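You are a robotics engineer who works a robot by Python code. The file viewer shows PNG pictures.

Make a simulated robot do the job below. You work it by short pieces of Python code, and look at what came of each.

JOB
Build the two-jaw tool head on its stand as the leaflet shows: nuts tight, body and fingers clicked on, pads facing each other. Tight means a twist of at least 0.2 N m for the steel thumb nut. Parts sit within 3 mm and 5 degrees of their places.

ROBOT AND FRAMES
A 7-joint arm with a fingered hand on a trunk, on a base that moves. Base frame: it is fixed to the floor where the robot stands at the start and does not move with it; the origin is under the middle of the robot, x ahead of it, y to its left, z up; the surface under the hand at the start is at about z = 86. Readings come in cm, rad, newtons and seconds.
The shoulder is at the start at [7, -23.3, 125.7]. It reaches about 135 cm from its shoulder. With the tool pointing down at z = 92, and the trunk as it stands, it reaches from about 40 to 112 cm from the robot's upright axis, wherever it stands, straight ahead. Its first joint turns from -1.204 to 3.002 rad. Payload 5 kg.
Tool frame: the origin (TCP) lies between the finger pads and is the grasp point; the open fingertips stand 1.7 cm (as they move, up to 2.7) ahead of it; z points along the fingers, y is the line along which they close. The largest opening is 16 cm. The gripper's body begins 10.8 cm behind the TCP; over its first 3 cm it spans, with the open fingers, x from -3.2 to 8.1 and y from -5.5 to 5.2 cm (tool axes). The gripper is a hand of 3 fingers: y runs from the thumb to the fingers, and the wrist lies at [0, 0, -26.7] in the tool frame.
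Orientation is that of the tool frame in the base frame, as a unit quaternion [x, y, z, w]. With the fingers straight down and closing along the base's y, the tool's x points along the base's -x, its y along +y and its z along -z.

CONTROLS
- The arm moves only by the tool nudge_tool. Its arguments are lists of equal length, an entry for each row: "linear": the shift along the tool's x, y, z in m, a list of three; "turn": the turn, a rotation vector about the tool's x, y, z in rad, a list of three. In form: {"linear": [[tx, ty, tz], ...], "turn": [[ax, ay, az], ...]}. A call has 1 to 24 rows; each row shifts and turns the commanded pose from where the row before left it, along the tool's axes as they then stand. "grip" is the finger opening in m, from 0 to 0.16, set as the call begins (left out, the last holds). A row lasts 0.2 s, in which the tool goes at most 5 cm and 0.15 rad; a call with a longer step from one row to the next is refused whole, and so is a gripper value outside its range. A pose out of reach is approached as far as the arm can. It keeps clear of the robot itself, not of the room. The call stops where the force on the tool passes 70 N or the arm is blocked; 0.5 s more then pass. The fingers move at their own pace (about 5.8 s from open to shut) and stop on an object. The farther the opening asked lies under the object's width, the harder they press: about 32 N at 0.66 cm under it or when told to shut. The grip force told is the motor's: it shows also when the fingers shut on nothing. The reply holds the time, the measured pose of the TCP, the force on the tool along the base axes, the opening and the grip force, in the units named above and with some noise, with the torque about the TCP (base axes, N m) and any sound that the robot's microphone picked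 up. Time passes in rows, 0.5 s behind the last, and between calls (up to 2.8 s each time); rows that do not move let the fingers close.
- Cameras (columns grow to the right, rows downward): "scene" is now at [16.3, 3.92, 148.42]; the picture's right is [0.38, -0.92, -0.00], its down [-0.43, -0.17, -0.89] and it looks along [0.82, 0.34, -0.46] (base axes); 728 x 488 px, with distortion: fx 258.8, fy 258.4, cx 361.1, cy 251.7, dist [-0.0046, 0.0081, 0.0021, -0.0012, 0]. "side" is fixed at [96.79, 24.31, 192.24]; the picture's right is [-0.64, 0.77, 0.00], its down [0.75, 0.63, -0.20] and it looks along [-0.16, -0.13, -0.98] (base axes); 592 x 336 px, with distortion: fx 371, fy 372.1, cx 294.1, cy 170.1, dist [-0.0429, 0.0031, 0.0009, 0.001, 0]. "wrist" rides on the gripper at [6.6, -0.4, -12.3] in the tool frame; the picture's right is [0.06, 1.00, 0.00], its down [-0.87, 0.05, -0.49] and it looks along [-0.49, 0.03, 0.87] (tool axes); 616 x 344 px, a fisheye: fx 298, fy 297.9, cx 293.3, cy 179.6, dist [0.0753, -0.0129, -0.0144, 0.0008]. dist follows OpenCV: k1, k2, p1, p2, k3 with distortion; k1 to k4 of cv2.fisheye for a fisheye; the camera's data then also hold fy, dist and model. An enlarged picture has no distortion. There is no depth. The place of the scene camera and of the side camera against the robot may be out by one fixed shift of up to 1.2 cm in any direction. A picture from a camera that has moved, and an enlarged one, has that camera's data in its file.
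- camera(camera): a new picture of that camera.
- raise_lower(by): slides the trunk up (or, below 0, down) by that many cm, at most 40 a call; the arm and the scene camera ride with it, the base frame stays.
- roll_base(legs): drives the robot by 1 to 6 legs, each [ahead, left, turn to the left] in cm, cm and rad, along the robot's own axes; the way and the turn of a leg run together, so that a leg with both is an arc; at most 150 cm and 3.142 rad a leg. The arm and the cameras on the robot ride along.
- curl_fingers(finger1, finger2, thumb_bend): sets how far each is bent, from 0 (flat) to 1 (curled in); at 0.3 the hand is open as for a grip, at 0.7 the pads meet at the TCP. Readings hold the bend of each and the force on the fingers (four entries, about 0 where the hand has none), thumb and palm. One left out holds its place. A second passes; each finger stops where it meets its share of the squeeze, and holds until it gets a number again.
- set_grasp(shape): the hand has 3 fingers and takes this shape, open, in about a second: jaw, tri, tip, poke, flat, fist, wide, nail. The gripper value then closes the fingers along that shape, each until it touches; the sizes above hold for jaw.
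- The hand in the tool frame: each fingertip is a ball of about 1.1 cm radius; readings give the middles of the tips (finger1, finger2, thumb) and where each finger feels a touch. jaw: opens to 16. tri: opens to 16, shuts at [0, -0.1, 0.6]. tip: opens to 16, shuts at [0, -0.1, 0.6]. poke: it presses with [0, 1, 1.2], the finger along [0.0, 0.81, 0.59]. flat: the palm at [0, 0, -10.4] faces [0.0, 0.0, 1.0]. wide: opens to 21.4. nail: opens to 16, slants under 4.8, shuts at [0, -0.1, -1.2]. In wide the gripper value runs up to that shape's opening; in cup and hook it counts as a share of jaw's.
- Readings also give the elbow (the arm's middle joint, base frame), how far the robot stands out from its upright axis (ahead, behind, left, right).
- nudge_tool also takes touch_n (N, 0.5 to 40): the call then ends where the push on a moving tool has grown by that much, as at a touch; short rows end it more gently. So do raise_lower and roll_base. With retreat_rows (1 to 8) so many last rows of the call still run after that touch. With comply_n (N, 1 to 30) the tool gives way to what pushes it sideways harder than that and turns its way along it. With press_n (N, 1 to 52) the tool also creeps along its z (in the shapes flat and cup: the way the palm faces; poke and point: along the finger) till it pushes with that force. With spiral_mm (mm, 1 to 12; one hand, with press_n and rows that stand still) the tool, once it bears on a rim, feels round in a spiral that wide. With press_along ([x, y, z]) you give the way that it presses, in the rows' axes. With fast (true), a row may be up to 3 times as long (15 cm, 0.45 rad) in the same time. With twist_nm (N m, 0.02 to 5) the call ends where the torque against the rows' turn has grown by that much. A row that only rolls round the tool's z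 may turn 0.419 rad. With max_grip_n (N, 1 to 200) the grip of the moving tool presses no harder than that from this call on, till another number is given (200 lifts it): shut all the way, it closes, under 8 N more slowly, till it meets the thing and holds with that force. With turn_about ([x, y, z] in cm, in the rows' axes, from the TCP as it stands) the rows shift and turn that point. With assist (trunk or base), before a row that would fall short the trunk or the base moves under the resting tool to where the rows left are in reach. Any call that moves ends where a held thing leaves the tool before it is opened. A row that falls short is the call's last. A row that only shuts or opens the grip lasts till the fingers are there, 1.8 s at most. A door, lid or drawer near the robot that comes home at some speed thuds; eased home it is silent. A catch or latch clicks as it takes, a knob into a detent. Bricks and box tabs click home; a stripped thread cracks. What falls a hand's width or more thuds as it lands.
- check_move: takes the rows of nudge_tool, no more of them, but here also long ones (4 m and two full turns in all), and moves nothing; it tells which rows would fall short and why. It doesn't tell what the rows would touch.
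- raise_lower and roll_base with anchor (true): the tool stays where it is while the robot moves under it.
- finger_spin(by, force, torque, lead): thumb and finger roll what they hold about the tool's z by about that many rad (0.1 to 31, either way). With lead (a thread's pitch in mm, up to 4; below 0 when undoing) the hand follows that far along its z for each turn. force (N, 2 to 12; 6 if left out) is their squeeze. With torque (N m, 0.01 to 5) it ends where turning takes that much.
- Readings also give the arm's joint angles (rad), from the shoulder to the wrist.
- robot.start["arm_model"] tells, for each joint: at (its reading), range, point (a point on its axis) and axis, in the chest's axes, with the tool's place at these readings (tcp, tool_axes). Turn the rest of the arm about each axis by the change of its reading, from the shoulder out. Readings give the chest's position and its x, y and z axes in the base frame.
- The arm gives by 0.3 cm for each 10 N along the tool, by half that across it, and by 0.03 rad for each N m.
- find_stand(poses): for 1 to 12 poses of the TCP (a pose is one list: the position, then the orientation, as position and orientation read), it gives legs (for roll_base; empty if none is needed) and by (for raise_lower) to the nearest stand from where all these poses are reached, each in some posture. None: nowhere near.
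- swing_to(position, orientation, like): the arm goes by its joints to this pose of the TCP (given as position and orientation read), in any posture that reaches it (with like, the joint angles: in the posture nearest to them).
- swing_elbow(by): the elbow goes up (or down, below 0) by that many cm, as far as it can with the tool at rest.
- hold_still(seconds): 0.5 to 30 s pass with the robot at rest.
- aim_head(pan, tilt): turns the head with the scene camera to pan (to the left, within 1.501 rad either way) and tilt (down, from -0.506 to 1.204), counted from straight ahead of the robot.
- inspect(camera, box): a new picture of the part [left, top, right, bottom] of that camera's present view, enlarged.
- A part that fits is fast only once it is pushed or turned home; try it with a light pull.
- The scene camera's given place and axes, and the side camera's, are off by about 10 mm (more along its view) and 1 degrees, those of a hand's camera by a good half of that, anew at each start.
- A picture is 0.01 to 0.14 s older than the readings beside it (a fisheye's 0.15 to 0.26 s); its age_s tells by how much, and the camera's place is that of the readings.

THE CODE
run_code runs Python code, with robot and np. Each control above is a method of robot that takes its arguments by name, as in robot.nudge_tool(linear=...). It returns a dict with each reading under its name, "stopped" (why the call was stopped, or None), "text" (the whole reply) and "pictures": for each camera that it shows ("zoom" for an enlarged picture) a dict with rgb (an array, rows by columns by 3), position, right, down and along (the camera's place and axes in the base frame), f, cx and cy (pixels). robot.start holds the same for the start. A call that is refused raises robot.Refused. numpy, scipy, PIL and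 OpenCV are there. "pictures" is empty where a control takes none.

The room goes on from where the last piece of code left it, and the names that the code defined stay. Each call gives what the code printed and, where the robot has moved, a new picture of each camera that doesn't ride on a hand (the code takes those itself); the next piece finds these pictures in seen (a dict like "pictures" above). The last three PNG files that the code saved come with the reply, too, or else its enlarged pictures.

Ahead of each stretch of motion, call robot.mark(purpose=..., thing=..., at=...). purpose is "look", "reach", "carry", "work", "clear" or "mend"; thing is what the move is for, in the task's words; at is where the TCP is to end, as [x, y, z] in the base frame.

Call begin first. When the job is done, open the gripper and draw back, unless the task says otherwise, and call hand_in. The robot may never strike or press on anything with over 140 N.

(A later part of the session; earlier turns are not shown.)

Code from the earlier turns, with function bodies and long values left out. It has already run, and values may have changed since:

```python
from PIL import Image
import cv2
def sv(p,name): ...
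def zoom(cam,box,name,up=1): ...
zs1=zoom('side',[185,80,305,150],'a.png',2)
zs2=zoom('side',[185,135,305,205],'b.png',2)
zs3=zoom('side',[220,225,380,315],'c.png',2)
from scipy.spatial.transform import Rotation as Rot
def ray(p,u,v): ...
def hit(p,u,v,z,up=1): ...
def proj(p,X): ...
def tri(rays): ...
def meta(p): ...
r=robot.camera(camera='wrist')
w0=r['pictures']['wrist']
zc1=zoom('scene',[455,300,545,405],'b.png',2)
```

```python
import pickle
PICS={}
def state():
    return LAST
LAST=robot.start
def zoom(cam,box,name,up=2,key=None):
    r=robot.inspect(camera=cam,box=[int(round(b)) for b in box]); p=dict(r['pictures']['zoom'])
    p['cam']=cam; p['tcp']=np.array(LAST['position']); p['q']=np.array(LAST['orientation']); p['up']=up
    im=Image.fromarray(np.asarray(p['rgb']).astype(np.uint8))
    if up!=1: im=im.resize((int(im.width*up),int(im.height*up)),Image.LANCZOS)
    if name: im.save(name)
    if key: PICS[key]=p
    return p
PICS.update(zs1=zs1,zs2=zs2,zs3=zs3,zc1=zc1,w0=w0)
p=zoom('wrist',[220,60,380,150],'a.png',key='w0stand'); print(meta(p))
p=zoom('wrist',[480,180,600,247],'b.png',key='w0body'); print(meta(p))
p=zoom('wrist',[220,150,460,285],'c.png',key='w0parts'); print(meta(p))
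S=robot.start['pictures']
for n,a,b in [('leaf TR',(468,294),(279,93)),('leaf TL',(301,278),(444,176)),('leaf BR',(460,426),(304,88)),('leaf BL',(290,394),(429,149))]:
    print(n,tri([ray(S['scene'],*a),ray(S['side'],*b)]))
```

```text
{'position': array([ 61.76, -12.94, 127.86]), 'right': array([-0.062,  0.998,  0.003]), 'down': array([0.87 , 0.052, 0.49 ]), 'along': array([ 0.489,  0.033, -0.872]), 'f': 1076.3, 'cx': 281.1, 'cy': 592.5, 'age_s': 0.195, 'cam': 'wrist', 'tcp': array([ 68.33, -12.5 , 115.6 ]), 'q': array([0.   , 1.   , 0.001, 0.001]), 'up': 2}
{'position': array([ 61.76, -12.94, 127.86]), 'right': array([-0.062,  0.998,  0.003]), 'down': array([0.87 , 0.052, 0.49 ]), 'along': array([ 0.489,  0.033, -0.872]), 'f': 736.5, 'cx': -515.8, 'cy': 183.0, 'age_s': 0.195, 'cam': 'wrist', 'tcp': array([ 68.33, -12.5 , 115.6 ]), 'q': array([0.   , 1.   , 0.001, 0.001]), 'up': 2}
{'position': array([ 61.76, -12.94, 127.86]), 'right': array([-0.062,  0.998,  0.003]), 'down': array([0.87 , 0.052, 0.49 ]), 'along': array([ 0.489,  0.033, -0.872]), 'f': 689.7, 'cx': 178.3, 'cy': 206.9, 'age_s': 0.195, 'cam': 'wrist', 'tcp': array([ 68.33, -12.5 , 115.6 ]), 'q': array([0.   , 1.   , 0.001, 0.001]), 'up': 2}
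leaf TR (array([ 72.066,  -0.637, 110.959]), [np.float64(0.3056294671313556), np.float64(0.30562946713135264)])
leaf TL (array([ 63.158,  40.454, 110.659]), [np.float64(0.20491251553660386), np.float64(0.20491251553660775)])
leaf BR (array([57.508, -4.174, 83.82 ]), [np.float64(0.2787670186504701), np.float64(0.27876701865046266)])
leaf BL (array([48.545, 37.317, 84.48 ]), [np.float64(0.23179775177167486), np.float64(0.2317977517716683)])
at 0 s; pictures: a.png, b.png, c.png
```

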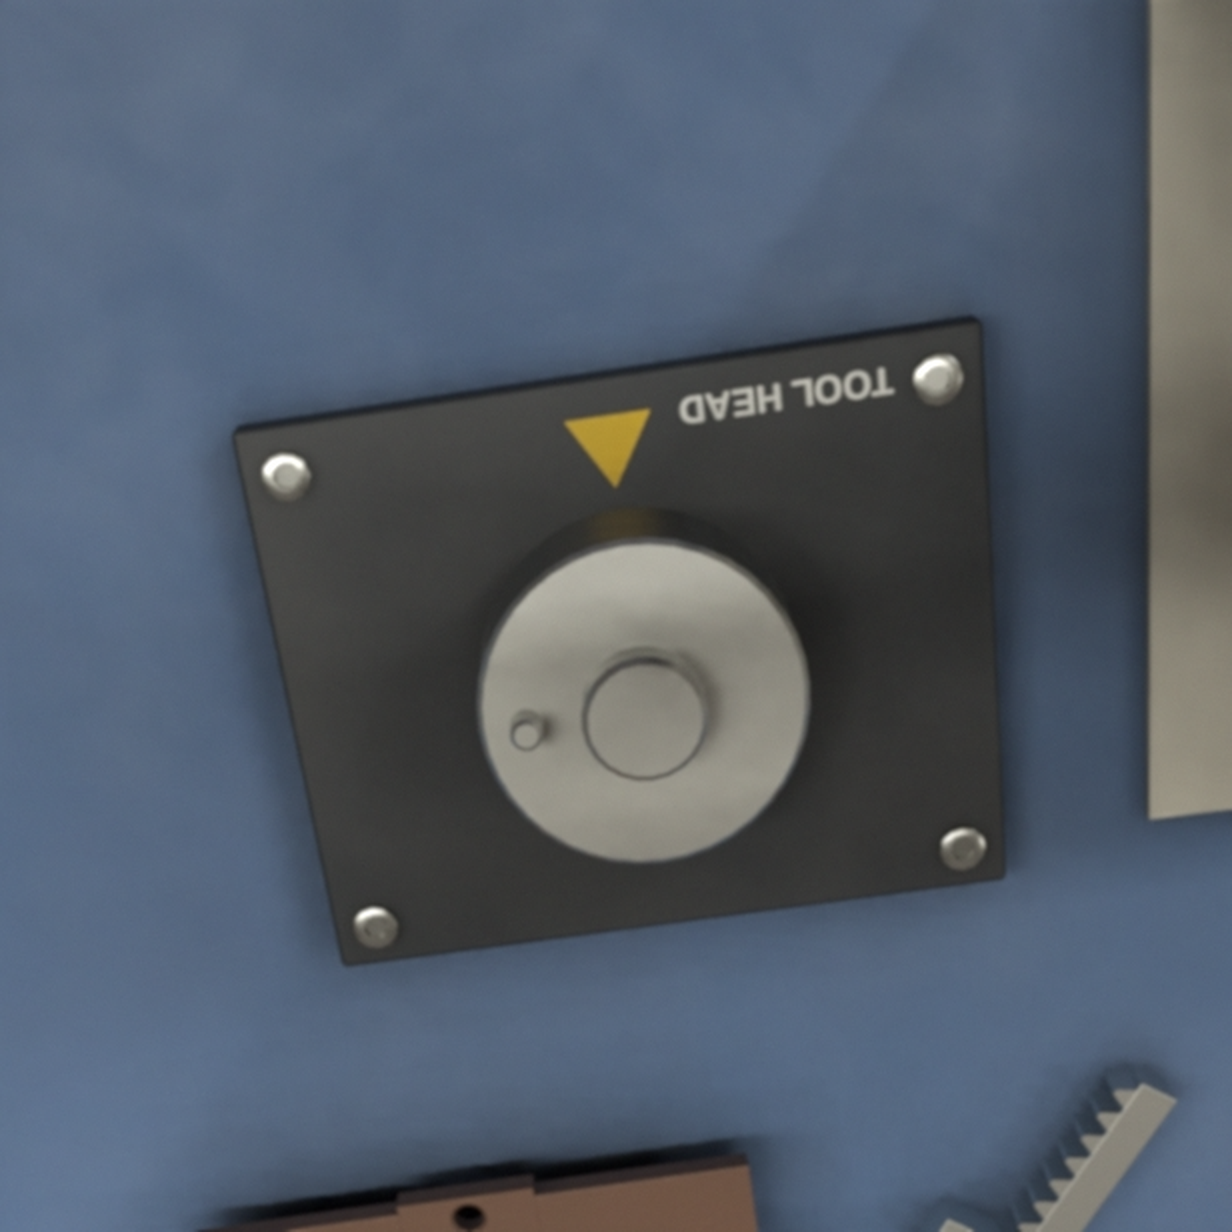

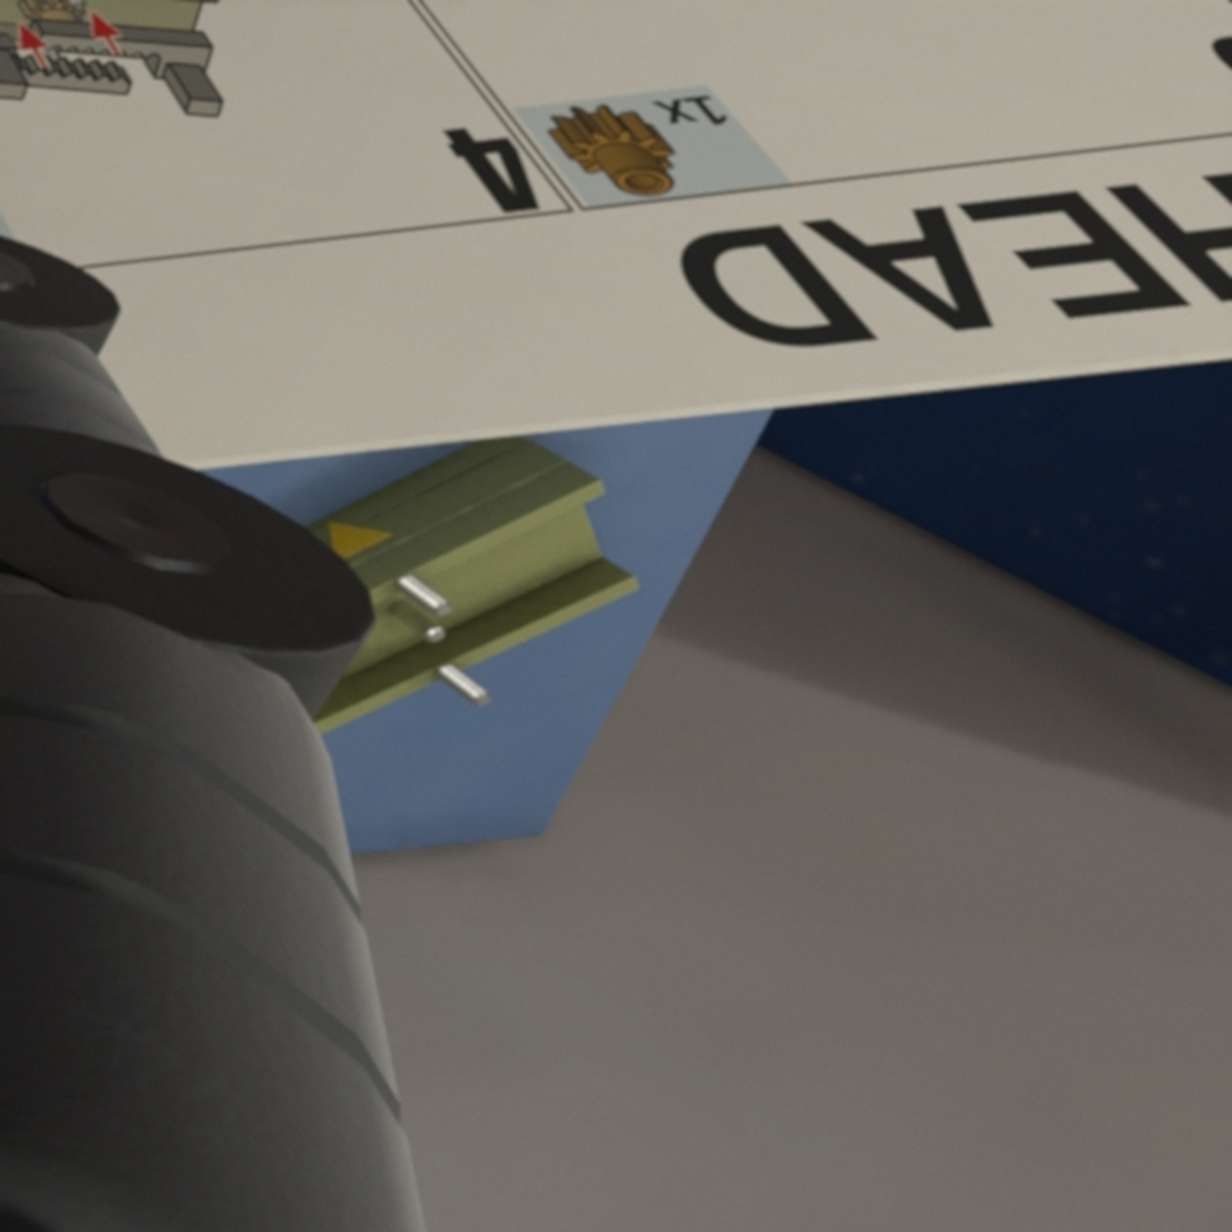

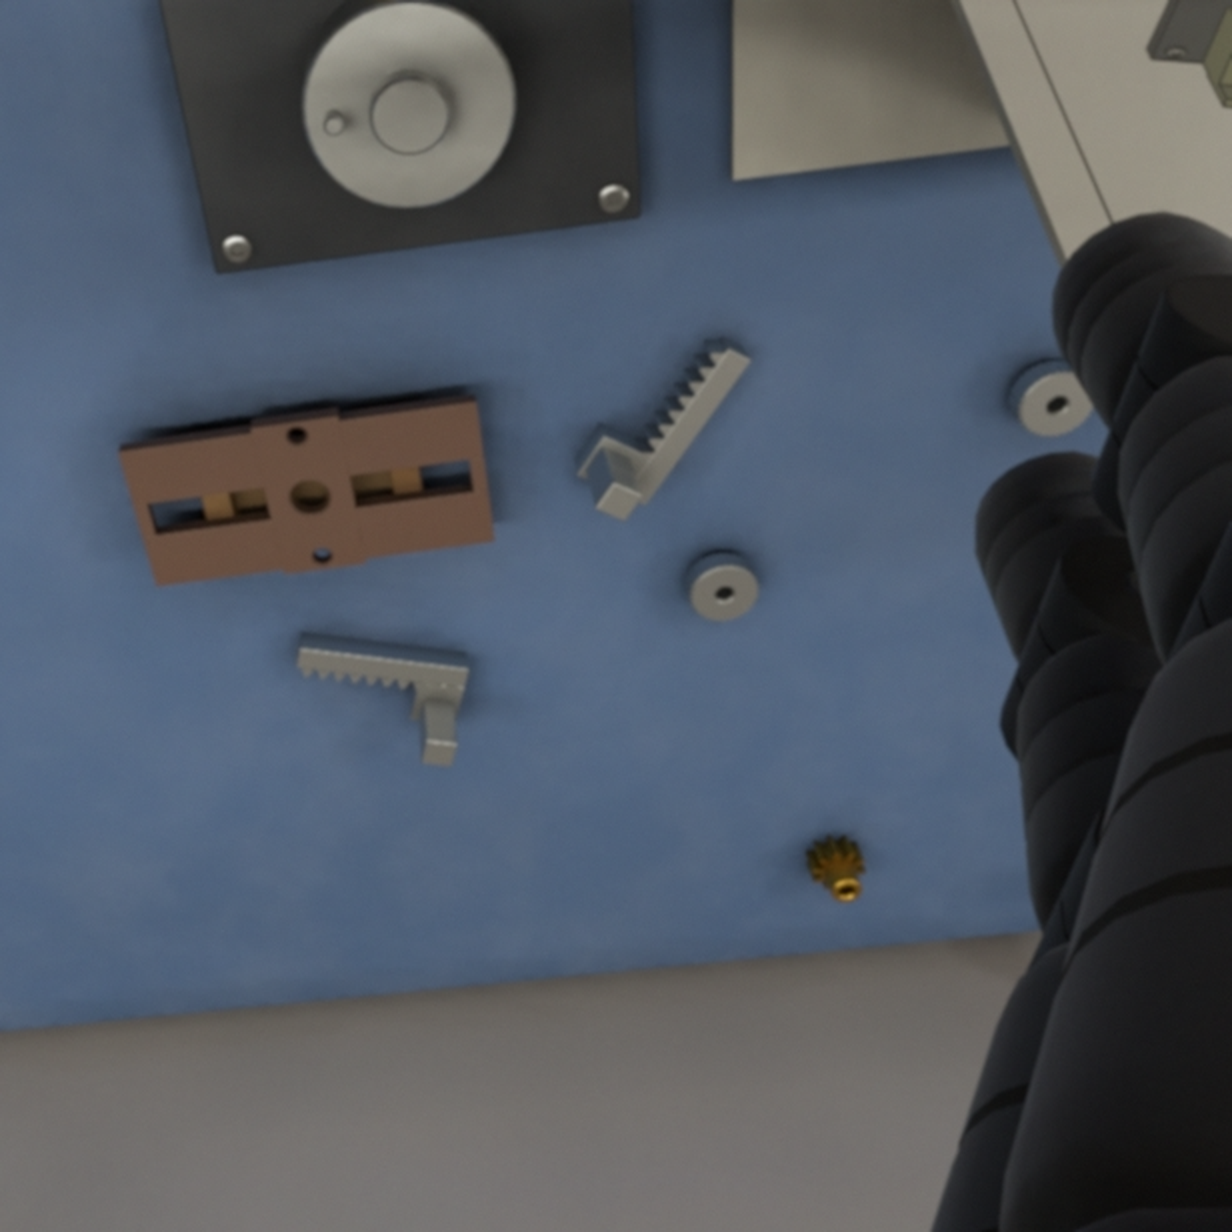

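```python
AM=robot.start['arm_model']
def Rz(psi):  # tool down, tool x along yaw psi (deg)
    a=np.radians(psi); x=np.array([np.cos(a),np.sin(a),0]); z=np.array([0,0,-1.]); return np.stack([x,np.cross(z,x),z],1)
def Q(psi): return list(Rot.from_matrix(Rz(psi)).as_quat())
def fk(q,cp=None,ca=None):
    R=np.eye(3);t=np.zeros(3);pts=[]
    for i in range(7):
        p=np.array(AM['point'][i]);a=np.array(AM['axis'][i]);a=a/np.linalg.norm(a)
        pts.append(R@p+t)
        Ri=Rot.from_rotvec(a*(q[i]-AM['at'][i])).as_matrix()
        t=R@(p-Ri@p)+t;R=R@Ri
    pts.append(R@np.array(AM['tcp'])+t); Rt=R@np.array(AM['tool_axes']).T
    pts=np.array(pts)
    if cp is not None:
        A=np.eye(3) if ca is None else np.array(ca).T
        pts=pts@A.T+np.array(cp);Rt=A@Rt
    return pts,Rt
s=robot.start
print(fk(s['joint angles'],s['chest position'],s['chest axes']))
poses={'body':([90.8,38.9,88.5],314.6),'bodyup':([90.8,38.9,102],314.6),'stand':([74.2,-10.3,92],282.5),'pin':([106.3,11,88],282.5),'f1':([106,25.4,90],310),'f2':([102.8,36.3,90],215),'f2u':([102.8,36.3,102],215),'nut':([83.4,12.6,87],282)}
for k,(p,y) in poses.items():
    print(k,robot.find_stand(poses=[p+Q(y)])['text'])
print(robot.find_stand(poses=[p+Q(y) for p,y in poses.values()])['text'])
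n=np.array([np.cos(np.radians(12.5)),np.sin(np.radians(12.5)),0])
for uv in [(2,343),(44,347)]: X=hit(S['scene'],*uv,0); print('wall foot',X,X@n)
for uv in [(263,412),(700,484)]: X=hit(S['scene'],*uv,86); print('front edge',X,X@n)
for uv in [(448,145),(135,3)]: X=hit(S['side'],*uv,86); print('front edge',X,X@n)
for z in (0,10): X=hit(zs3,0,310,z,2); print('band',X,X@n)
zoom('side',[300,236,478,336],'a.png');zoom('scene',[220,380,380,488],'b.png');zoom('side',[280,0,500,125],'c.png');
```

```text
(array([[  7.021, -14.57 , 125.714],
       [  7.021, -23.371, 125.714],
       [ 18.636, -32.446, 133.872],
       [ 47.916, -50.568, 153.211],
       [ 63.365, -10.951, 150.865],
       [ 67.757, -12.058, 142.596],
       [ 67.777, -12.072, 137.095],
       [ 67.822, -12.13 , 115.924]]), array([[-1.   ,  0.   ,  0.002],
       [ 0.   ,  1.   , -0.003],
       [-0.002, -0.003, -1.   ]]))
body legs: [[15.0, 15.0, 0.0]]
by: 0.0
bodyup legs: [[15.0, 15.0, 0.0]]
by: 0.0
stand legs: []
by: 0.0
pin legs: [[22.5, 0.0, 0.0]]
by: 0.0
f1 legs: [[22.5, 15.0, 0.0]]
by: 0.0
f2 legs: [[22.5, 15.0, 0.0]]
by: 0.0
f2u legs: [[22.5, 15.0, 0.0]]
by: 0.0
nut legs: []
by: 0.0
legs: [[22.5, 15.0, 0.0]]
by: 0.0
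wall foot [ 46.619 303.142   0.   ] 111.12637513179229
wall foot [ 55.157 269.746   0.   ] 112.23325787666101
front edge [41.567 39.976 86.   ] 49.23432391753224
front edge [ 63.395 -45.626  86.   ] 52.016981481038044
front edge [44.647 40.598 86.   ] 52.37594368219336
front edge [ 70.57  -65.853  86.   ] 54.643699346591276
band [128.482   1.852   0.   ] 125.83693856299571
band [126.833   3.02   10.   ] 124.48032178089927
at 0 s; pictures: scene, side, a.png, b.png, c.png
```

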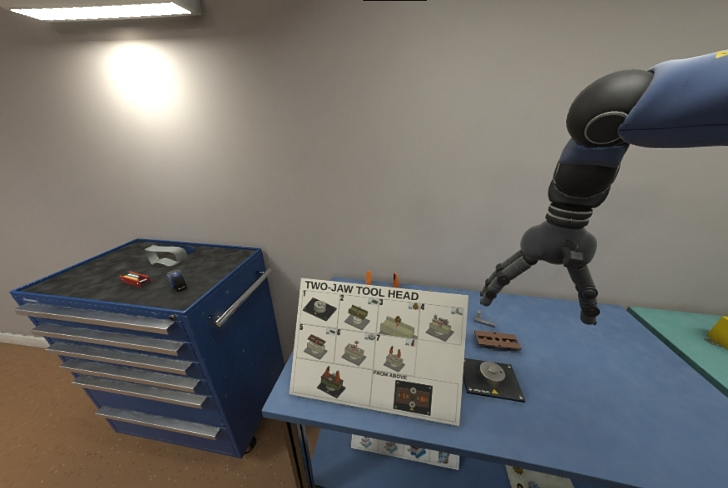

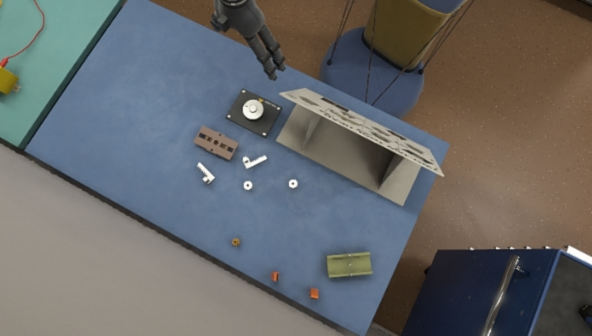

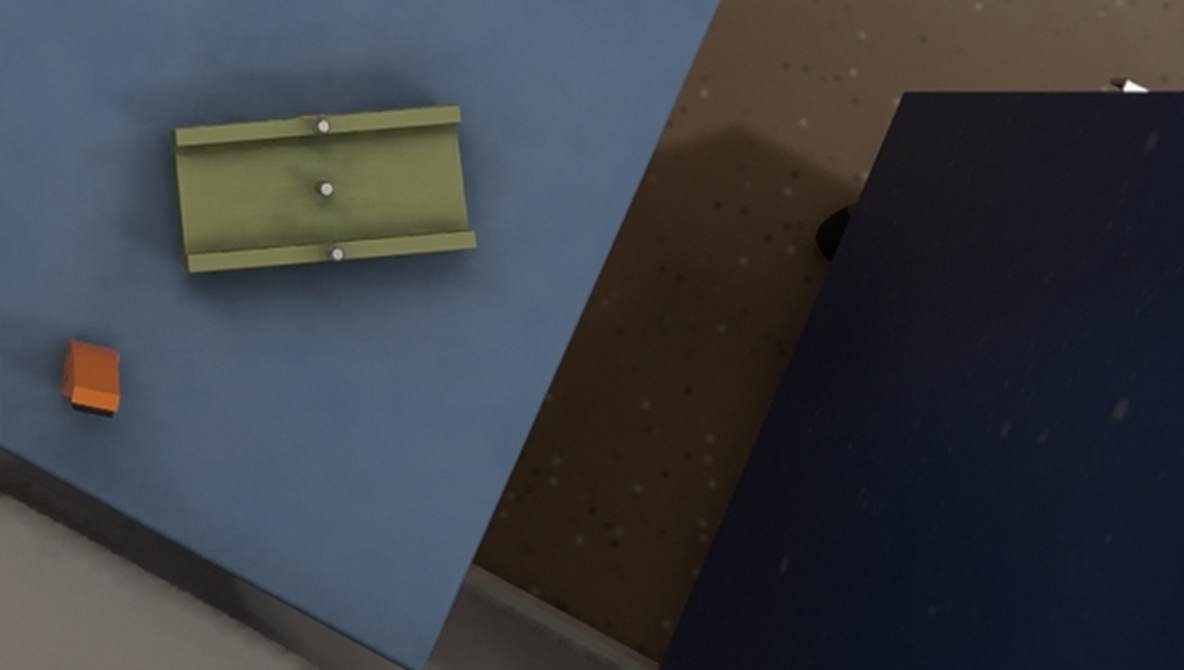

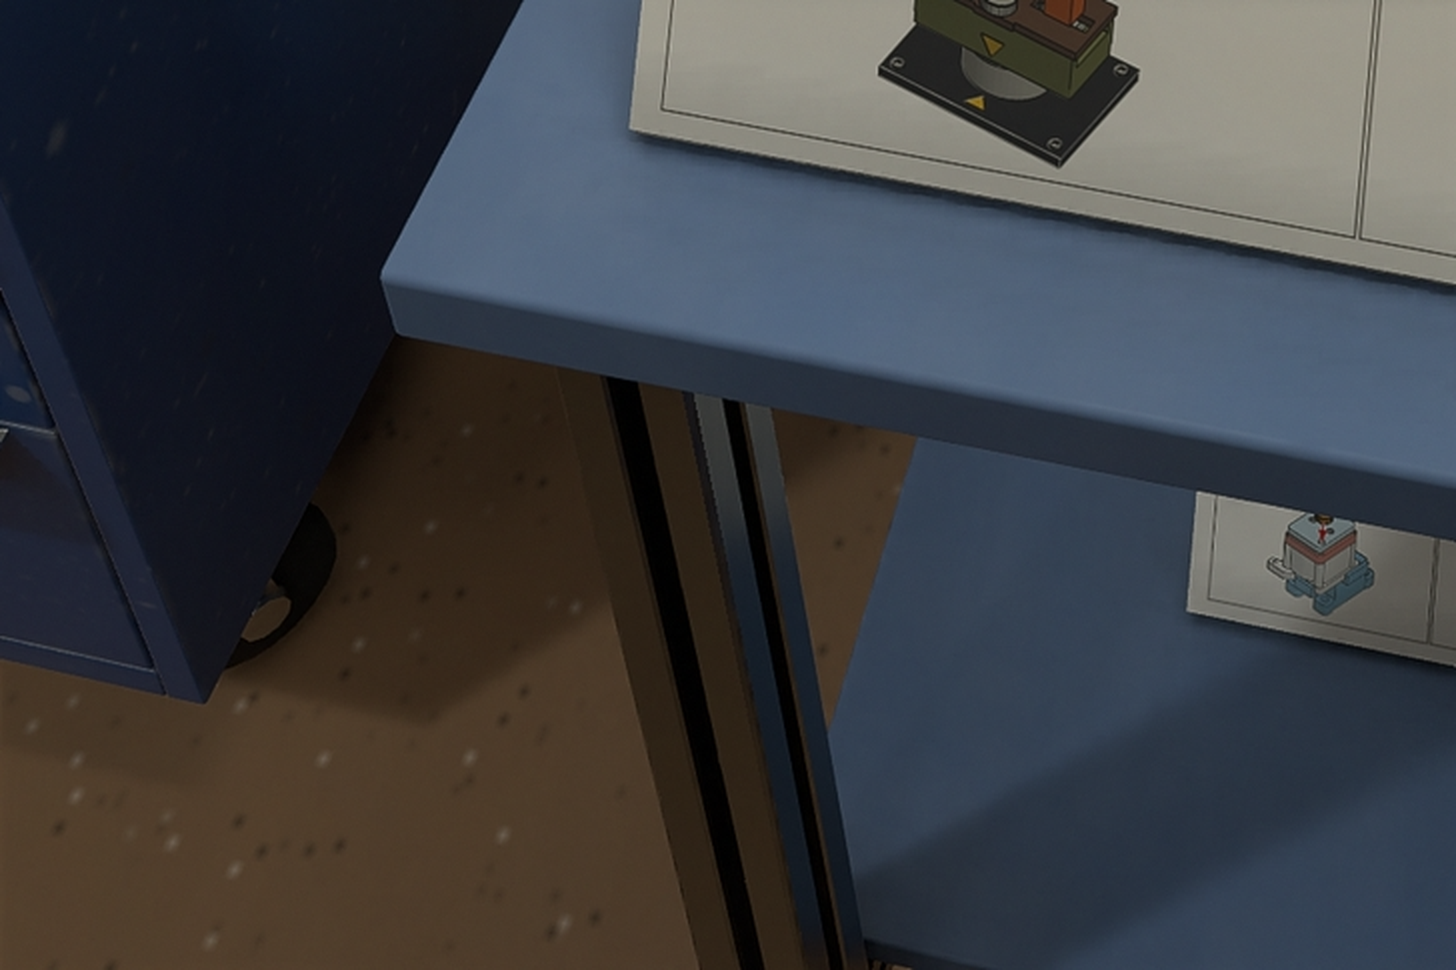

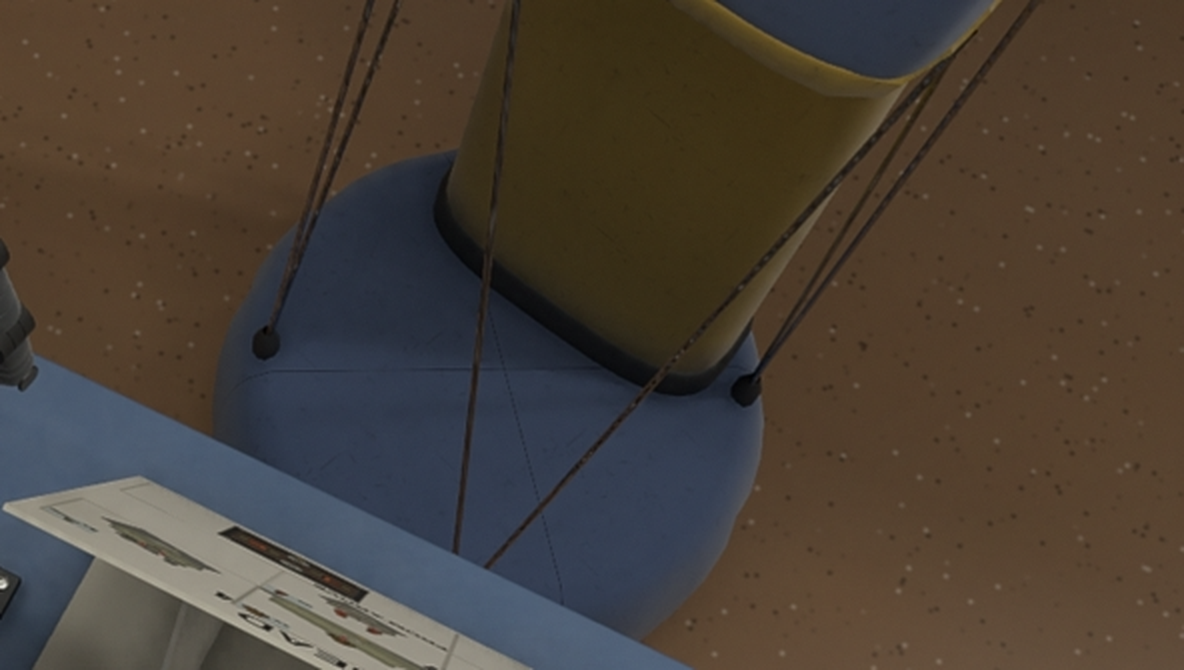

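```python
for uv in [(371.4,320.3),(399,335)]:
    for z in (0,8): X=hit(S['side'],*uv,z); print('skirting',z,X,X@n)
def rows_between(poses,P0,R0):
    L=[];T=[];P=np.array(P0,float);R=R0
    for Pn,Rn in poses:
        L.append((R.T@(np.array(Pn)-P)/100).tolist()); T.append(Rot.from_matrix(R.T@Rn).as_rotvec().tolist()); P=np.array(Pn,float);R=Rn
    return L,T
P0=np.array(s['position']);R0=Rot.from_quat(s['orientation']).as_matrix()
def test(bx,by,th,dz,seq):
    Rb=Rot.from_euler('z',th,degrees=True).as_matrix()
    ps=[(Rb.T@(np.array(p)-[bx,by,dz]),Rb.T@Rz(y)) for p,y in seq]
    L,T=rows_between(ps,P0,R0)
    return robot.check_move(linear=L,turn=T)
seq=[([90.8,38.9,110],314.6),([90.8,38.9,88.5],314.6),([90,35,100],314.6),([88,-10,100],282.5),([74.2,-10.3,100],282.5),([74.2,-10.3,92],282.5),([90,-10,102],282.5),([106.3,11,88],282.5),([106,25.4,90],310),([102.8,36.3,102],215),([102.8,36.3,90],215),([83.4,12.6,87],282),([74.2,-10.3,104],192)]
for c in [(0,0,0,0),(8,8,30,0),(8,5,30,0),(8,5,30,10),(10,5,20,0),(12,0,20,0)]:
    r=test(*c,seq); print(c,r['text']); 
print(r)
```

```text
skirting 0 [99.691 76.223  0.   ] 113.82551836687516
skirting 8 [99.57  74.063  8.   ] 113.24007596891839
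skirting 0 [96.485 90.884  0.   ] 113.86925912581258
skirting 8 [96.498 88.114  8.   ] 113.28199647155378
(0, 0, 0, 0) would fall short: row 1, 2, 3, 4, 8, 9, 10, 11, 12 (row 1: the arm would meet the robot's body; short by 11.8 cm and 0.489 rad; another posture of the arm reaches the last pose; with assist the robot looks for a place from which the rows are in reach)
fingertips at the last pose, as now bent (base frame): [[70.7, -1.7, 103.4], [73.6, -1.1, 103.4], [75.9, -19.2, 103.7]]
(8, 8, 30, 0) would fall short: row 5, 13 (row 5: joint 3, 5 at its end (1 is at the shoulder); short by 5.8 cm and 0.0 rad; another posture of the arm reaches the last pose; with assist the robot looks for a place from which the rows are in reach)
fingertips at the last pose, as now bent (base frame): [[49.3, -39.8, 103.5], [52.2, -40.7, 103.5], [45.1, -57.6, 103.8]]
(8, 5, 30, 0) every row is in reach
fingertips at the last pose, as now bent (base frame): [[50.8, -37.2, 103.5], [53.7, -38.1, 103.5], [46.6, -55.0, 103.8]]
(8, 5, 30, 10) every row is in reach
fingertips at the last pose, as now bent (base frame): [[50.8, -37.2, 93.5], [53.7, -38.2, 93.5], [46.6, -55.0, 93.8]]
(10, 5, 20, 0) every row is in reach
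fingertips at the last pose, as now bent (base frame): [[54.7, -27.1, 103.5], [57.6, -27.5, 103.5], [53.6, -45.3, 103.7]]
(12, 0, 20, 0) every row is in reach
fingertips at the last pose, as now bent (base frame): [[54.5, -21.7, 103.5], [57.5, -22.1, 103.5], [53.4, -39.9, 103.7]]
{'stopped': None, 'text': 'every row is in reach\nfingertips at the last pose, as now bent (base frame): [[54.5, -21.7, 103.5], [57.5, -22.1, 103.5], [53.4, -39.9, 103.7]]', 'every row is in reach': '', 'fingertips at the last pose, as now bent (base frame)': [[54.5, -21.7, 103.5], [57.5, -22.1, 103.5], [53.4, -39.9, 103.7]], 'pictures': {}}
at 0 s; pictures: scene, side
```

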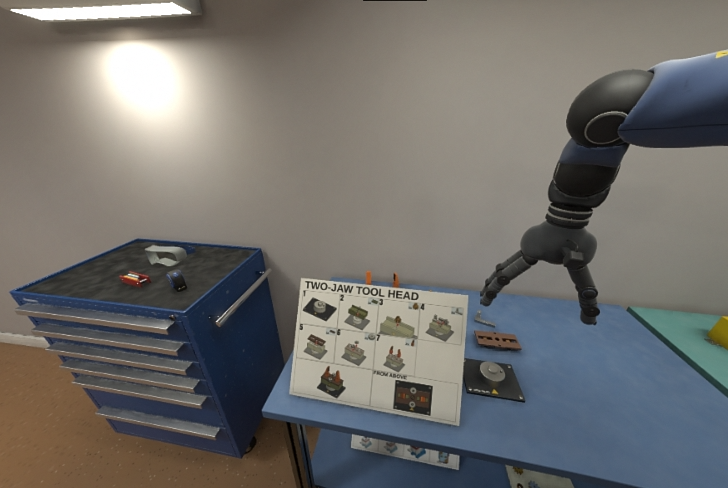

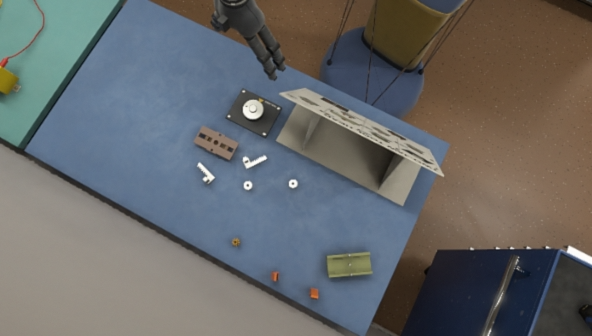

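```python
from scipy.optimize import least_squares
LO=np.array([r[0] for r in AM['range']]);HI=np.array([r[1] for r in AM['range']])
def ik(P,R,q0,cp,ca):
    def f(q):
        pts,Rt=fk(q,cp,ca)
        return np.r_[pts[-1]-P,50*Rot.from_matrix(Rt@R.T).as_rotvec(),0.3*(q-q0)]
    r=least_squares(f,np.clip(q0,LO+1e-4,HI-1e-4),bounds=(LO,HI)); return r.x,np.linalg.norm(r.fun[:6])
LA=np.array([72.1,-0.6,112.]);LB=np.array([63.2,40.5,112.])
def clear_leaf(pts):
    seg=np.concatenate([np.linspace(pts[i],pts[i+1],15) for i in (1,2,3,4,5,6)])
    e=np.linspace(LA,LB,40)
    return np.min(np.linalg.norm(seg[:,None]-e[None],axis=2))
for bx,by,th,dz in [(8,5,22,0),(8,5,22,10)]:
    Rb=Rot.from_euler('z',th,degrees=True).as_matrix(); cp=np.array([bx,by,125.7+dz]); q=np.array(s['joint angles'])
    pts,Rt=fk(q,cp,Rb.T); P=pts[-1]; y0=180+th
    print(bx,by,th,dz)
    for p,y in seq:
        for t in np.linspace(0,1,8)[1:]:
            q,e=ik(P+(np.array(p)-P)*t,Rz(y0+(y-y0)*t),q,cp,Rb.T)
        P=np.array(p,float);y0=y; pts,_=fk(q,cp,Rb.T)
        print(p,y,q,round(e,2),'elbow',pts[3].round(0),'J5',pts[4].round(0),round(pts[4]@n),'clr',round(clear_leaf(pts),1))
```

```text
8 5 22 0
[90.8, 38.9, 110] 314.6 [ 2.13   0.12  -2.215  1.287 -1.181  0.692 -0.844] 0.0 elbow [ 69.   1. 154.] J5 [ 85.  39. 144.] 91 clr 26.6
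[90.8, 38.9, 88.5] 314.6 [ 1.893  0.131 -2.245  1.321 -1.024  0.464 -0.756] 0.0 elbow [ 74.   2. 142.] J5 [ 87.  39. 124.] 93 clr 23.7
[90, 35, 100] 314.6 [ 2.045  0.209 -2.214  1.431 -1.098  0.536 -0.767] 0.0 elbow [ 73.  -3. 149.] J5 [ 85.  35. 135.] 91 clr 25.0
[88, -10, 100] 282.5 [ 2.306  0.95  -2.404  1.923 -1.245  0.314 -0.555] 0.0 elbow [ 65. -44. 147.] J5 [ 85.  -9. 136.] 81 clr 18.5
[74.2, -10.3, 100] 282.5 [ 2.403  1.061 -2.387  2.261 -1.291  0.255 -0.329] 0.0 elbow [ 61. -50. 146.] J5 [ 72. -10. 136.] 68 clr 9.9
[74.2, -10.3, 92] 282.5 [ 2.269  1.056 -2.429  2.253 -1.194  0.117 -0.329] 0.0 elbow [ 63. -49. 143.] J5 [ 73. -10. 128.] 69 clr 9.9
[90, -10, 102] 282.5 [ 2.317  0.927 -2.401  1.867 -1.262  0.351 -0.593] 0.0 elbow [ 65. -43. 148.] J5 [ 87.  -9. 138.] 83 clr 20.2
[106.3, 11, 88] 282.5 [ 1.899  0.476 -2.337  1.272 -1.059  0.456 -0.604] 0.0 elbow [ 77. -17. 140.] J5 [102.  13. 123.] 103 clr 26.4
[106, 25.4, 90] 310 [ 1.892  0.231 -2.397  1.104 -1.006  0.607 -0.967] 0.0 elbow [ 76.  -3. 141.] J5 [101.  27. 124.] 104 clr 26.9
[102.8, 36.3, 102] 215 [ 1.863  0.109 -2.06   0.861 -1.418  0.52   0.492] 0.0 elbow [ 74.   4. 141.] J5 [ 99.  38. 137.] 105 clr 27.0
[102.8, 36.3, 90] 215 [ 1.741  0.126 -2.062  0.889 -1.304  0.429  0.551] 0.0 elbow [ 76.   4. 134.] J5 [ 99.  38. 125.] 105 clr 21.2
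[83.4, 12.6, 87] 282 [ 1.926  0.638 -2.169  1.885 -1.123  0.161 -0.2  ] 0.0 elbow [ 76. -26. 140.] J5 [ 82.  13. 123.] 83 clr 13.8
[74.2, -10.3, 104] 192 [ 2.296  1.119 -2.133  2.248 -1.466  0.302  1.233] 0.0 elbow [ 61. -51. 143.] J5 [ 71. -10. 140.] 68 clr 9.9
8 5 22 10
[90.8, 38.9, 110] 314.6 [ 2.027  0.134 -2.227  1.33  -1.096  0.579 -0.781] 0.0 elbow [ 72.   1. 159.] J5 [ 86.  39. 145.] 92 clr 26.6
[90.8, 38.9, 88.5] 314.6 [ 1.778  0.108 -2.286  1.272 -0.95   0.394 -0.752] 0.0 elbow [ 75.   4. 145.] J5 [ 87.  39. 124.] 94 clr 25.1
[90, 35, 100] 314.6 [ 1.936  0.201 -2.248  1.428 -1.018  0.44  -0.738] 0.0 elbow [ 75.  -2. 154.] J5 [ 86.  35. 135.] 91 clr 25.0
[88, -10, 100] 282.5 [ 2.17   0.944 -2.444  1.918 -1.115  0.202 -0.537] 0.0 elbow [ 67. -43. 153.] J5 [ 86.  -9. 136.] 82 clr 18.5
[74.2, -10.3, 100] 282.5 [ 2.243  1.047 -2.451  2.247 -1.159  0.085 -0.332] 0.0 elbow [ 64. -48. 153.] J5 [ 73. -10. 136.] 69 clr 9.9
[74.2, -10.3, 92] 282.5 [ 2.096  1.022 -2.482  2.206 -1.052 -0.034 -0.355] 0.0 elbow [ 66. -46. 149.] J5 [ 75. -10. 128.] 71 clr 9.9
[90, -10, 102] 282.5 [ 2.187  0.928 -2.439  1.871 -1.134  0.242 -0.567] 0.0 elbow [ 67. -43. 154.] J5 [ 88.  -9. 138.] 84 clr 20.2
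[106.3, 11, 88] 282.5 [ 1.78   0.456 -2.359  1.225 -0.96   0.404 -0.585] 0.0 elbow [ 78. -15. 144.] J5 [103.  12. 123.] 103 clr 28.5
[106, 25.4, 90] 310 [ 1.78   0.213 -2.429  1.063 -0.91   0.555 -0.934] 0.0 elbow [ 77.  -2. 145.] J5 [101.  27. 125.] 105 clr 29.6
[102.8, 36.3, 102] 215 [ 1.755  0.128 -2.043  0.885 -1.334  0.428  0.537] 0.0 elbow [ 75.   3. 145.] J5 [ 99.  38. 137.] 105 clr 31.8
[102.8, 36.3, 90] 215 [ 1.625  0.111 -2.069  0.837 -1.228  0.37   0.549] 0.0 elbow [ 76.   5. 137.] J5 [100.  38. 125.] 105 clr 25.3
[83.4, 12.6, 87] 282 [ 1.806  0.604 -2.23   1.83  -1.017  0.065 -0.218] 0.0 elbow [ 77. -23. 145.] J5 [ 83.  13. 123.] 84 clr 13.8
[74.2, -10.3, 104] 192 [ 2.126  1.13  -2.171  2.252 -1.358  0.126  1.24 ] 0.0 elbow [ 63. -51. 148.] J5 [ 73. -10. 140.] 69 clr 9.9
at 0 s; pictures: none, as the robot has not moved
```

```python
from scipy.spatial.transform import Slerp
from scipy.interpolate import BSpline
CMD=[np.array(s['position'],float),Rot.from_quat(s['orientation']).as_matrix()]
LOG=[]
def yaw_of(R): return np.degrees(np.arctan2(R[1,0],R[0,0]))%360
def show(r,full=False):
    global LAST
    LAST=r; LOG.append({k:v for k,v in r.items() if k!='pictures'})
    R=Rot.from_quat(r['orientation']).as_matrix()
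    if full: print(r['text'])
    else:
        skip=('position','orientation','trunk','robot x','stands','chest','head','bend','shape','elbow')
        print(' | '.join(l for l in r['text'].split('\n') if not l.startswith(skip)))
    print('  pos',np.array(r['position']),'yaw %.2f'%yaw_of(R),'zax',R[:,2],'| pos-cmd',np.array(r['position'])-CMD[0],'rot-cmd(deg)',np.degrees(Rot.from_matrix(R@CMD[1].T).as_rotvec()))
    return r
def sync():
    CMD[0]=np.array(LAST['position'],float);CMD[1]=Rot.from_quat(LAST['orientation']).as_matrix()
def path(ctrl,R1=None,step=4.2,astep=0.135,n=None,rspan=(0,1),ease=True):
    """smooth B-spline from CMD through control points; returns list of poses"""
    pts=np.array([CMD[0]]+[np.array(c,float) for c in ctrl]); k=min(2,len(pts)-1)
    kn=np.r_[[0]*k,np.linspace(0,1,len(pts)-k+1),[1]*k]; u=np.linspace(0,1,600); C=BSpline(kn,pts,k)(u)
    d=np.r_[0,np.cumsum(np.linalg.norm(np.diff(C,axis=0),axis=1))]; f=d/d[-1] if d[-1]>1e-6 else u
    if R1 is None: R1=CMD[1]
    rv=Rot.from_matrix(R1@CMD[1].T).as_rotvec(); g=np.clip((f-rspan[0])/(rspan[1]-rspan[0]),0,1)
    cost=np.r_[0,np.cumsum(np.maximum(np.diff(d)/step,np.diff(g)*np.linalg.norm(rv)/astep))]+u*1e-9
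    N=n or max(1,int(np.ceil(cost[-1]+(1.6 if ease and cost[-1]>1.5 else 0))))
    w=np.ones(N)
    if ease and N>=4: w[0]=w[-1]=0.4; w[1]=w[-2]=0.8
    ts=np.cumsum(w)/w.sum()*cost[-1]; out=[]
    for t in ts:
        out.append((np.array([np.interp(t,cost,C[:,i]) for i in range(3)]),Rot.from_rotvec(rv*np.interp(t,cost,g)).as_matrix()@CMD[1]))
    return out
def run(poses,check=True,**kw):
    L,T=rows_between(poses,CMD[0],CMD[1])
    if check:
        c=robot.check_move(linear=L,turn=T)
        if 'every row is in reach' not in c['text']: raise RuntimeError(c['text'])
    r=robot.nudge_tool(linear=L,turn=T,**kw)
    CMD[0],CMD[1]=np.array(poses[-1][0]),poses[-1][1]
    return show(r)
def go(ctrl,R1=None,step=4.2,astep=0.135,n=None,rspan=(0,1),ease=True,**kw):
    return run(path(ctrl,R1,step,astep,n,rspan,ease),**kw)
def still(n=2,**kw):
    return show(robot.nudge_tool(linear=[[0,0,0]]*n,turn=[[0,0,0]]*n,**kw))
def cam(c,name=None,key=None,up=2):
    p=dict(robot.camera(camera=c)['pictures'][c]); p['cam']=c; p['tcp']=np.array(LAST['position']); p['q']=np.array(LAST['orientation']); p['up']=up
    if name: Image.fromarray(p['rgb']).resize((int(p['rgb'].shape[1]*up),int(p['rgb'].shape[0]*up)),Image.LANCZOS).save(name)
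    if key: PICS[key]=p
    return p
def look(c,X,half,name=None,key=None,up=2):
    p=cam(c); u,v=proj(p,X)[0]; H,W=p['rgb'].shape[:2]
    hv=half if c=='wrist' else half*H/W
    u=np.clip(u,half,W-half); v=np.clip(v,hv,H-hv)
    return zoom(c,[u-half,v-hv,u+half,v+hv],name,up,key)
# keep full-detail records of the untouched scene
PARTS={'stand':[74.2,-10.3,88],'cover':[88.6,-12.3,88],'rackA':[85.5,0.5,87],'rackB':[96.5,-8.5,87],'nut1':[92.1,3,87],'nut2':[83.4,12.6,87],'pinion':[106.3,11,87],'f1':[106,25.4,88],'f2':[102.8,36.3,88],'body':[90.8,38.9,88]}
for k,X in PARTS.items(): look('side',X,49,key='s0'+k)
for k in ('stand','cover','rackB'): look('scene',PARTS[k],60,key='c0'+k)
look('scene',[104,31,90],60,key='c0f')
for k in ('cover','rackA','rackB','nut1','pinion'): look('wrist',PARTS[k],50,key='w0'+k)
for i,b in enumerate([[388,375,438,417],[418,305,466,345],[308,362,356,402],[338,295,382,333],[378,300,420,340],[297,325,337,363],[335,330,377,368],[375,335,417,375]]): zoom('scene',b,None,key='leaf%d'%i)
robot.mark(purpose='reach',thing='body',at=[90.8,38.9,89])
r=go([[78,-16,116.5],[88,-9,110]],Rz(258),grip=0.085)
cam('wrist','a.png','w1');
```

```text
time: 3.7 | wrist_force: [-0.6, 1.1, -0.1] | torque: [-0.01, -0.02, 0.01] | finger_gap: 8.49 | gripper_force: 0.1 | finger forces: [0.0, 0.0, 0.1, 0.1, 0.0, 0.0] | fingertips: [[1.52, 5.32, 0.58], [-1.45, 5.34, 0.57], [0.0, -5.38, 0.48]] | joint angles: [2.166, 0.281, -2.19, 1.438, -1.218, 0.618, -0.276] | joints allow a turn about the tool's z of: [3.316, -2.967]
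  pos [ 87.86  -8.88 110.17] yaw 258.07 zax [-0.003  0.003 -1.   ] | pos-cmd [-0.14  0.12  0.17] rot-cmd(deg) [0.178 0.144 0.071]
at 4 s; pictures: scene, side, a.png
```

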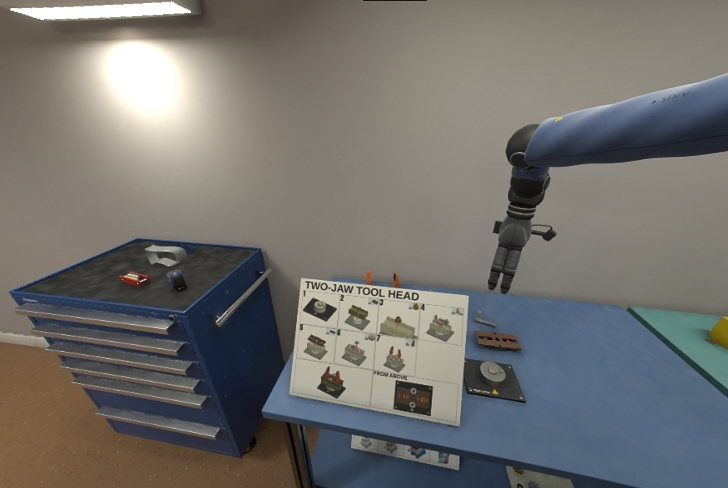

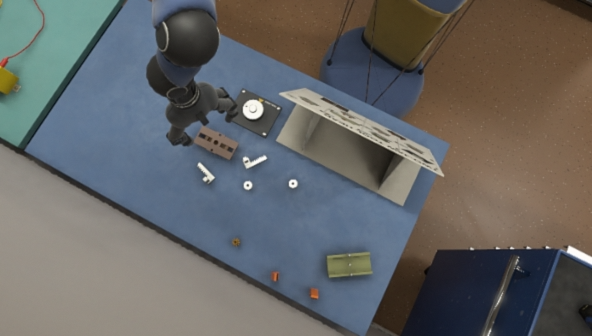

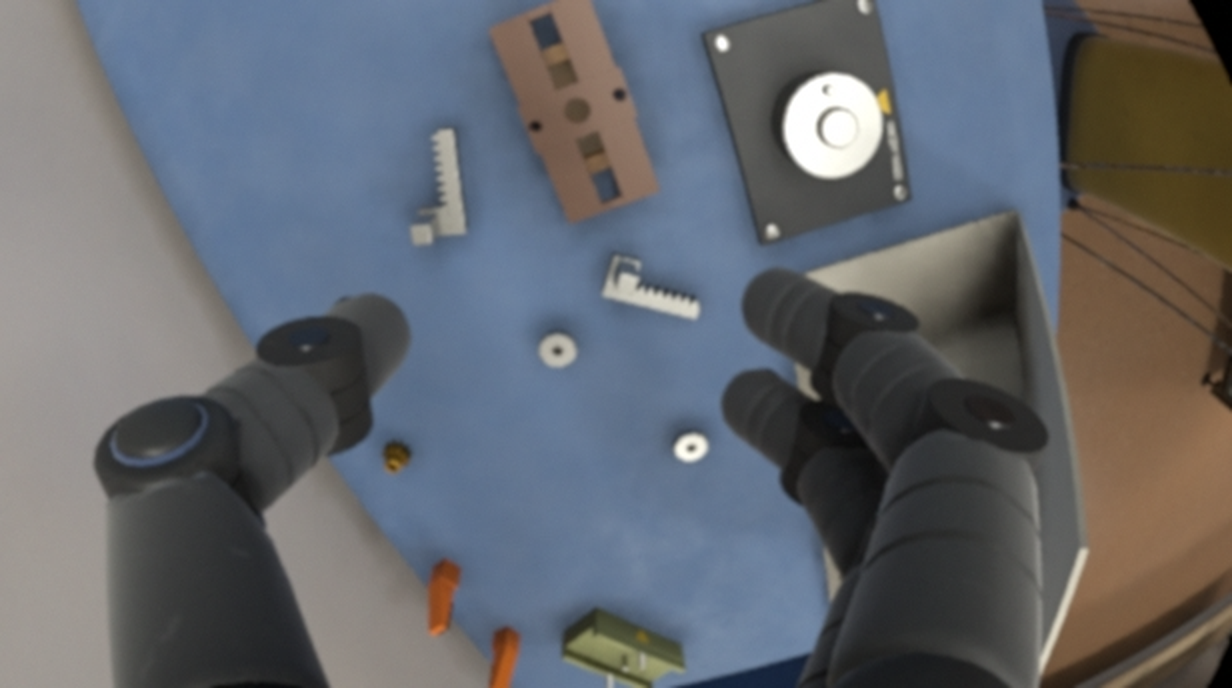

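```python
for k,X in PARTS.items():
    p=look('wrist',X,{'stand':70,'cover':62}.get(k,50),key='w1'+k, name={'stand':'a.png','cover':'b.png','rackA':'c.png'}.get(k)); print(k,p['position'],p['along'],p['right'],p['f'],p['cx'],p['cy'])
print(repr(PICS['w1']['along'].tolist()),PICS['w1']['position'].tolist(),LAST['orientation'])
```

```text
stand [ 86.84 -15.52 122.37] [ 0.068  0.488 -0.87 ] [-0.99   0.145  0.004] 977.2 -145.1 745.7
cover [ 86.84 -15.52 122.37] [ 0.068  0.488 -0.87 ] [-0.99   0.145  0.004] 1251.2 367.4 851.7
rackA [ 86.84 -15.52 122.37] [ 0.068  0.488 -0.87 ] [-0.99   0.145  0.004] 1774.5 141.8 491.7
rackB [ 86.84 -15.52 122.37] [ 0.068  0.488 -0.87 ] [-0.99   0.145  0.004] 1605.1 727.7 798.0
nut1 [ 86.84 -15.52 122.37] [ 0.068  0.488 -0.87 ] [-0.99   0.145  0.004] 1795.3 428.1 343.1
nut2 [ 86.84 -15.52 122.37] [ 0.068  0.488 -0.87 ] [-0.99   0.145  0.004] 1736.5 7.6 46.0
pinion [ 86.84 -15.52 122.37] [ 0.068  0.488 -0.87 ] [-0.99   0.145  0.004] 1586.6 880.3 10.5
f1 [ 86.84 -15.52 122.37] [ 0.068  0.488 -0.87 ] [-0.99   0.145  0.004] 1487.4 714.2 -325.8
f2 [ 86.84 -15.52 122.37] [ 0.068  0.488 -0.87 ] [-0.99   0.145  0.004] 1544.0 548.2 -338.2
body [ 86.84 -15.52 122.37] [ 0.068  0.488 -0.87 ] [-0.99   0.145  0.004] 1573.9 197.8 -344.8
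[0.0681, 0.4881, -0.8701] [86.84, -15.52, 122.37] [-0.63, 0.777, 0.002, 0.0]
at 4 s; pictures: a.png, b.png, c.png
```

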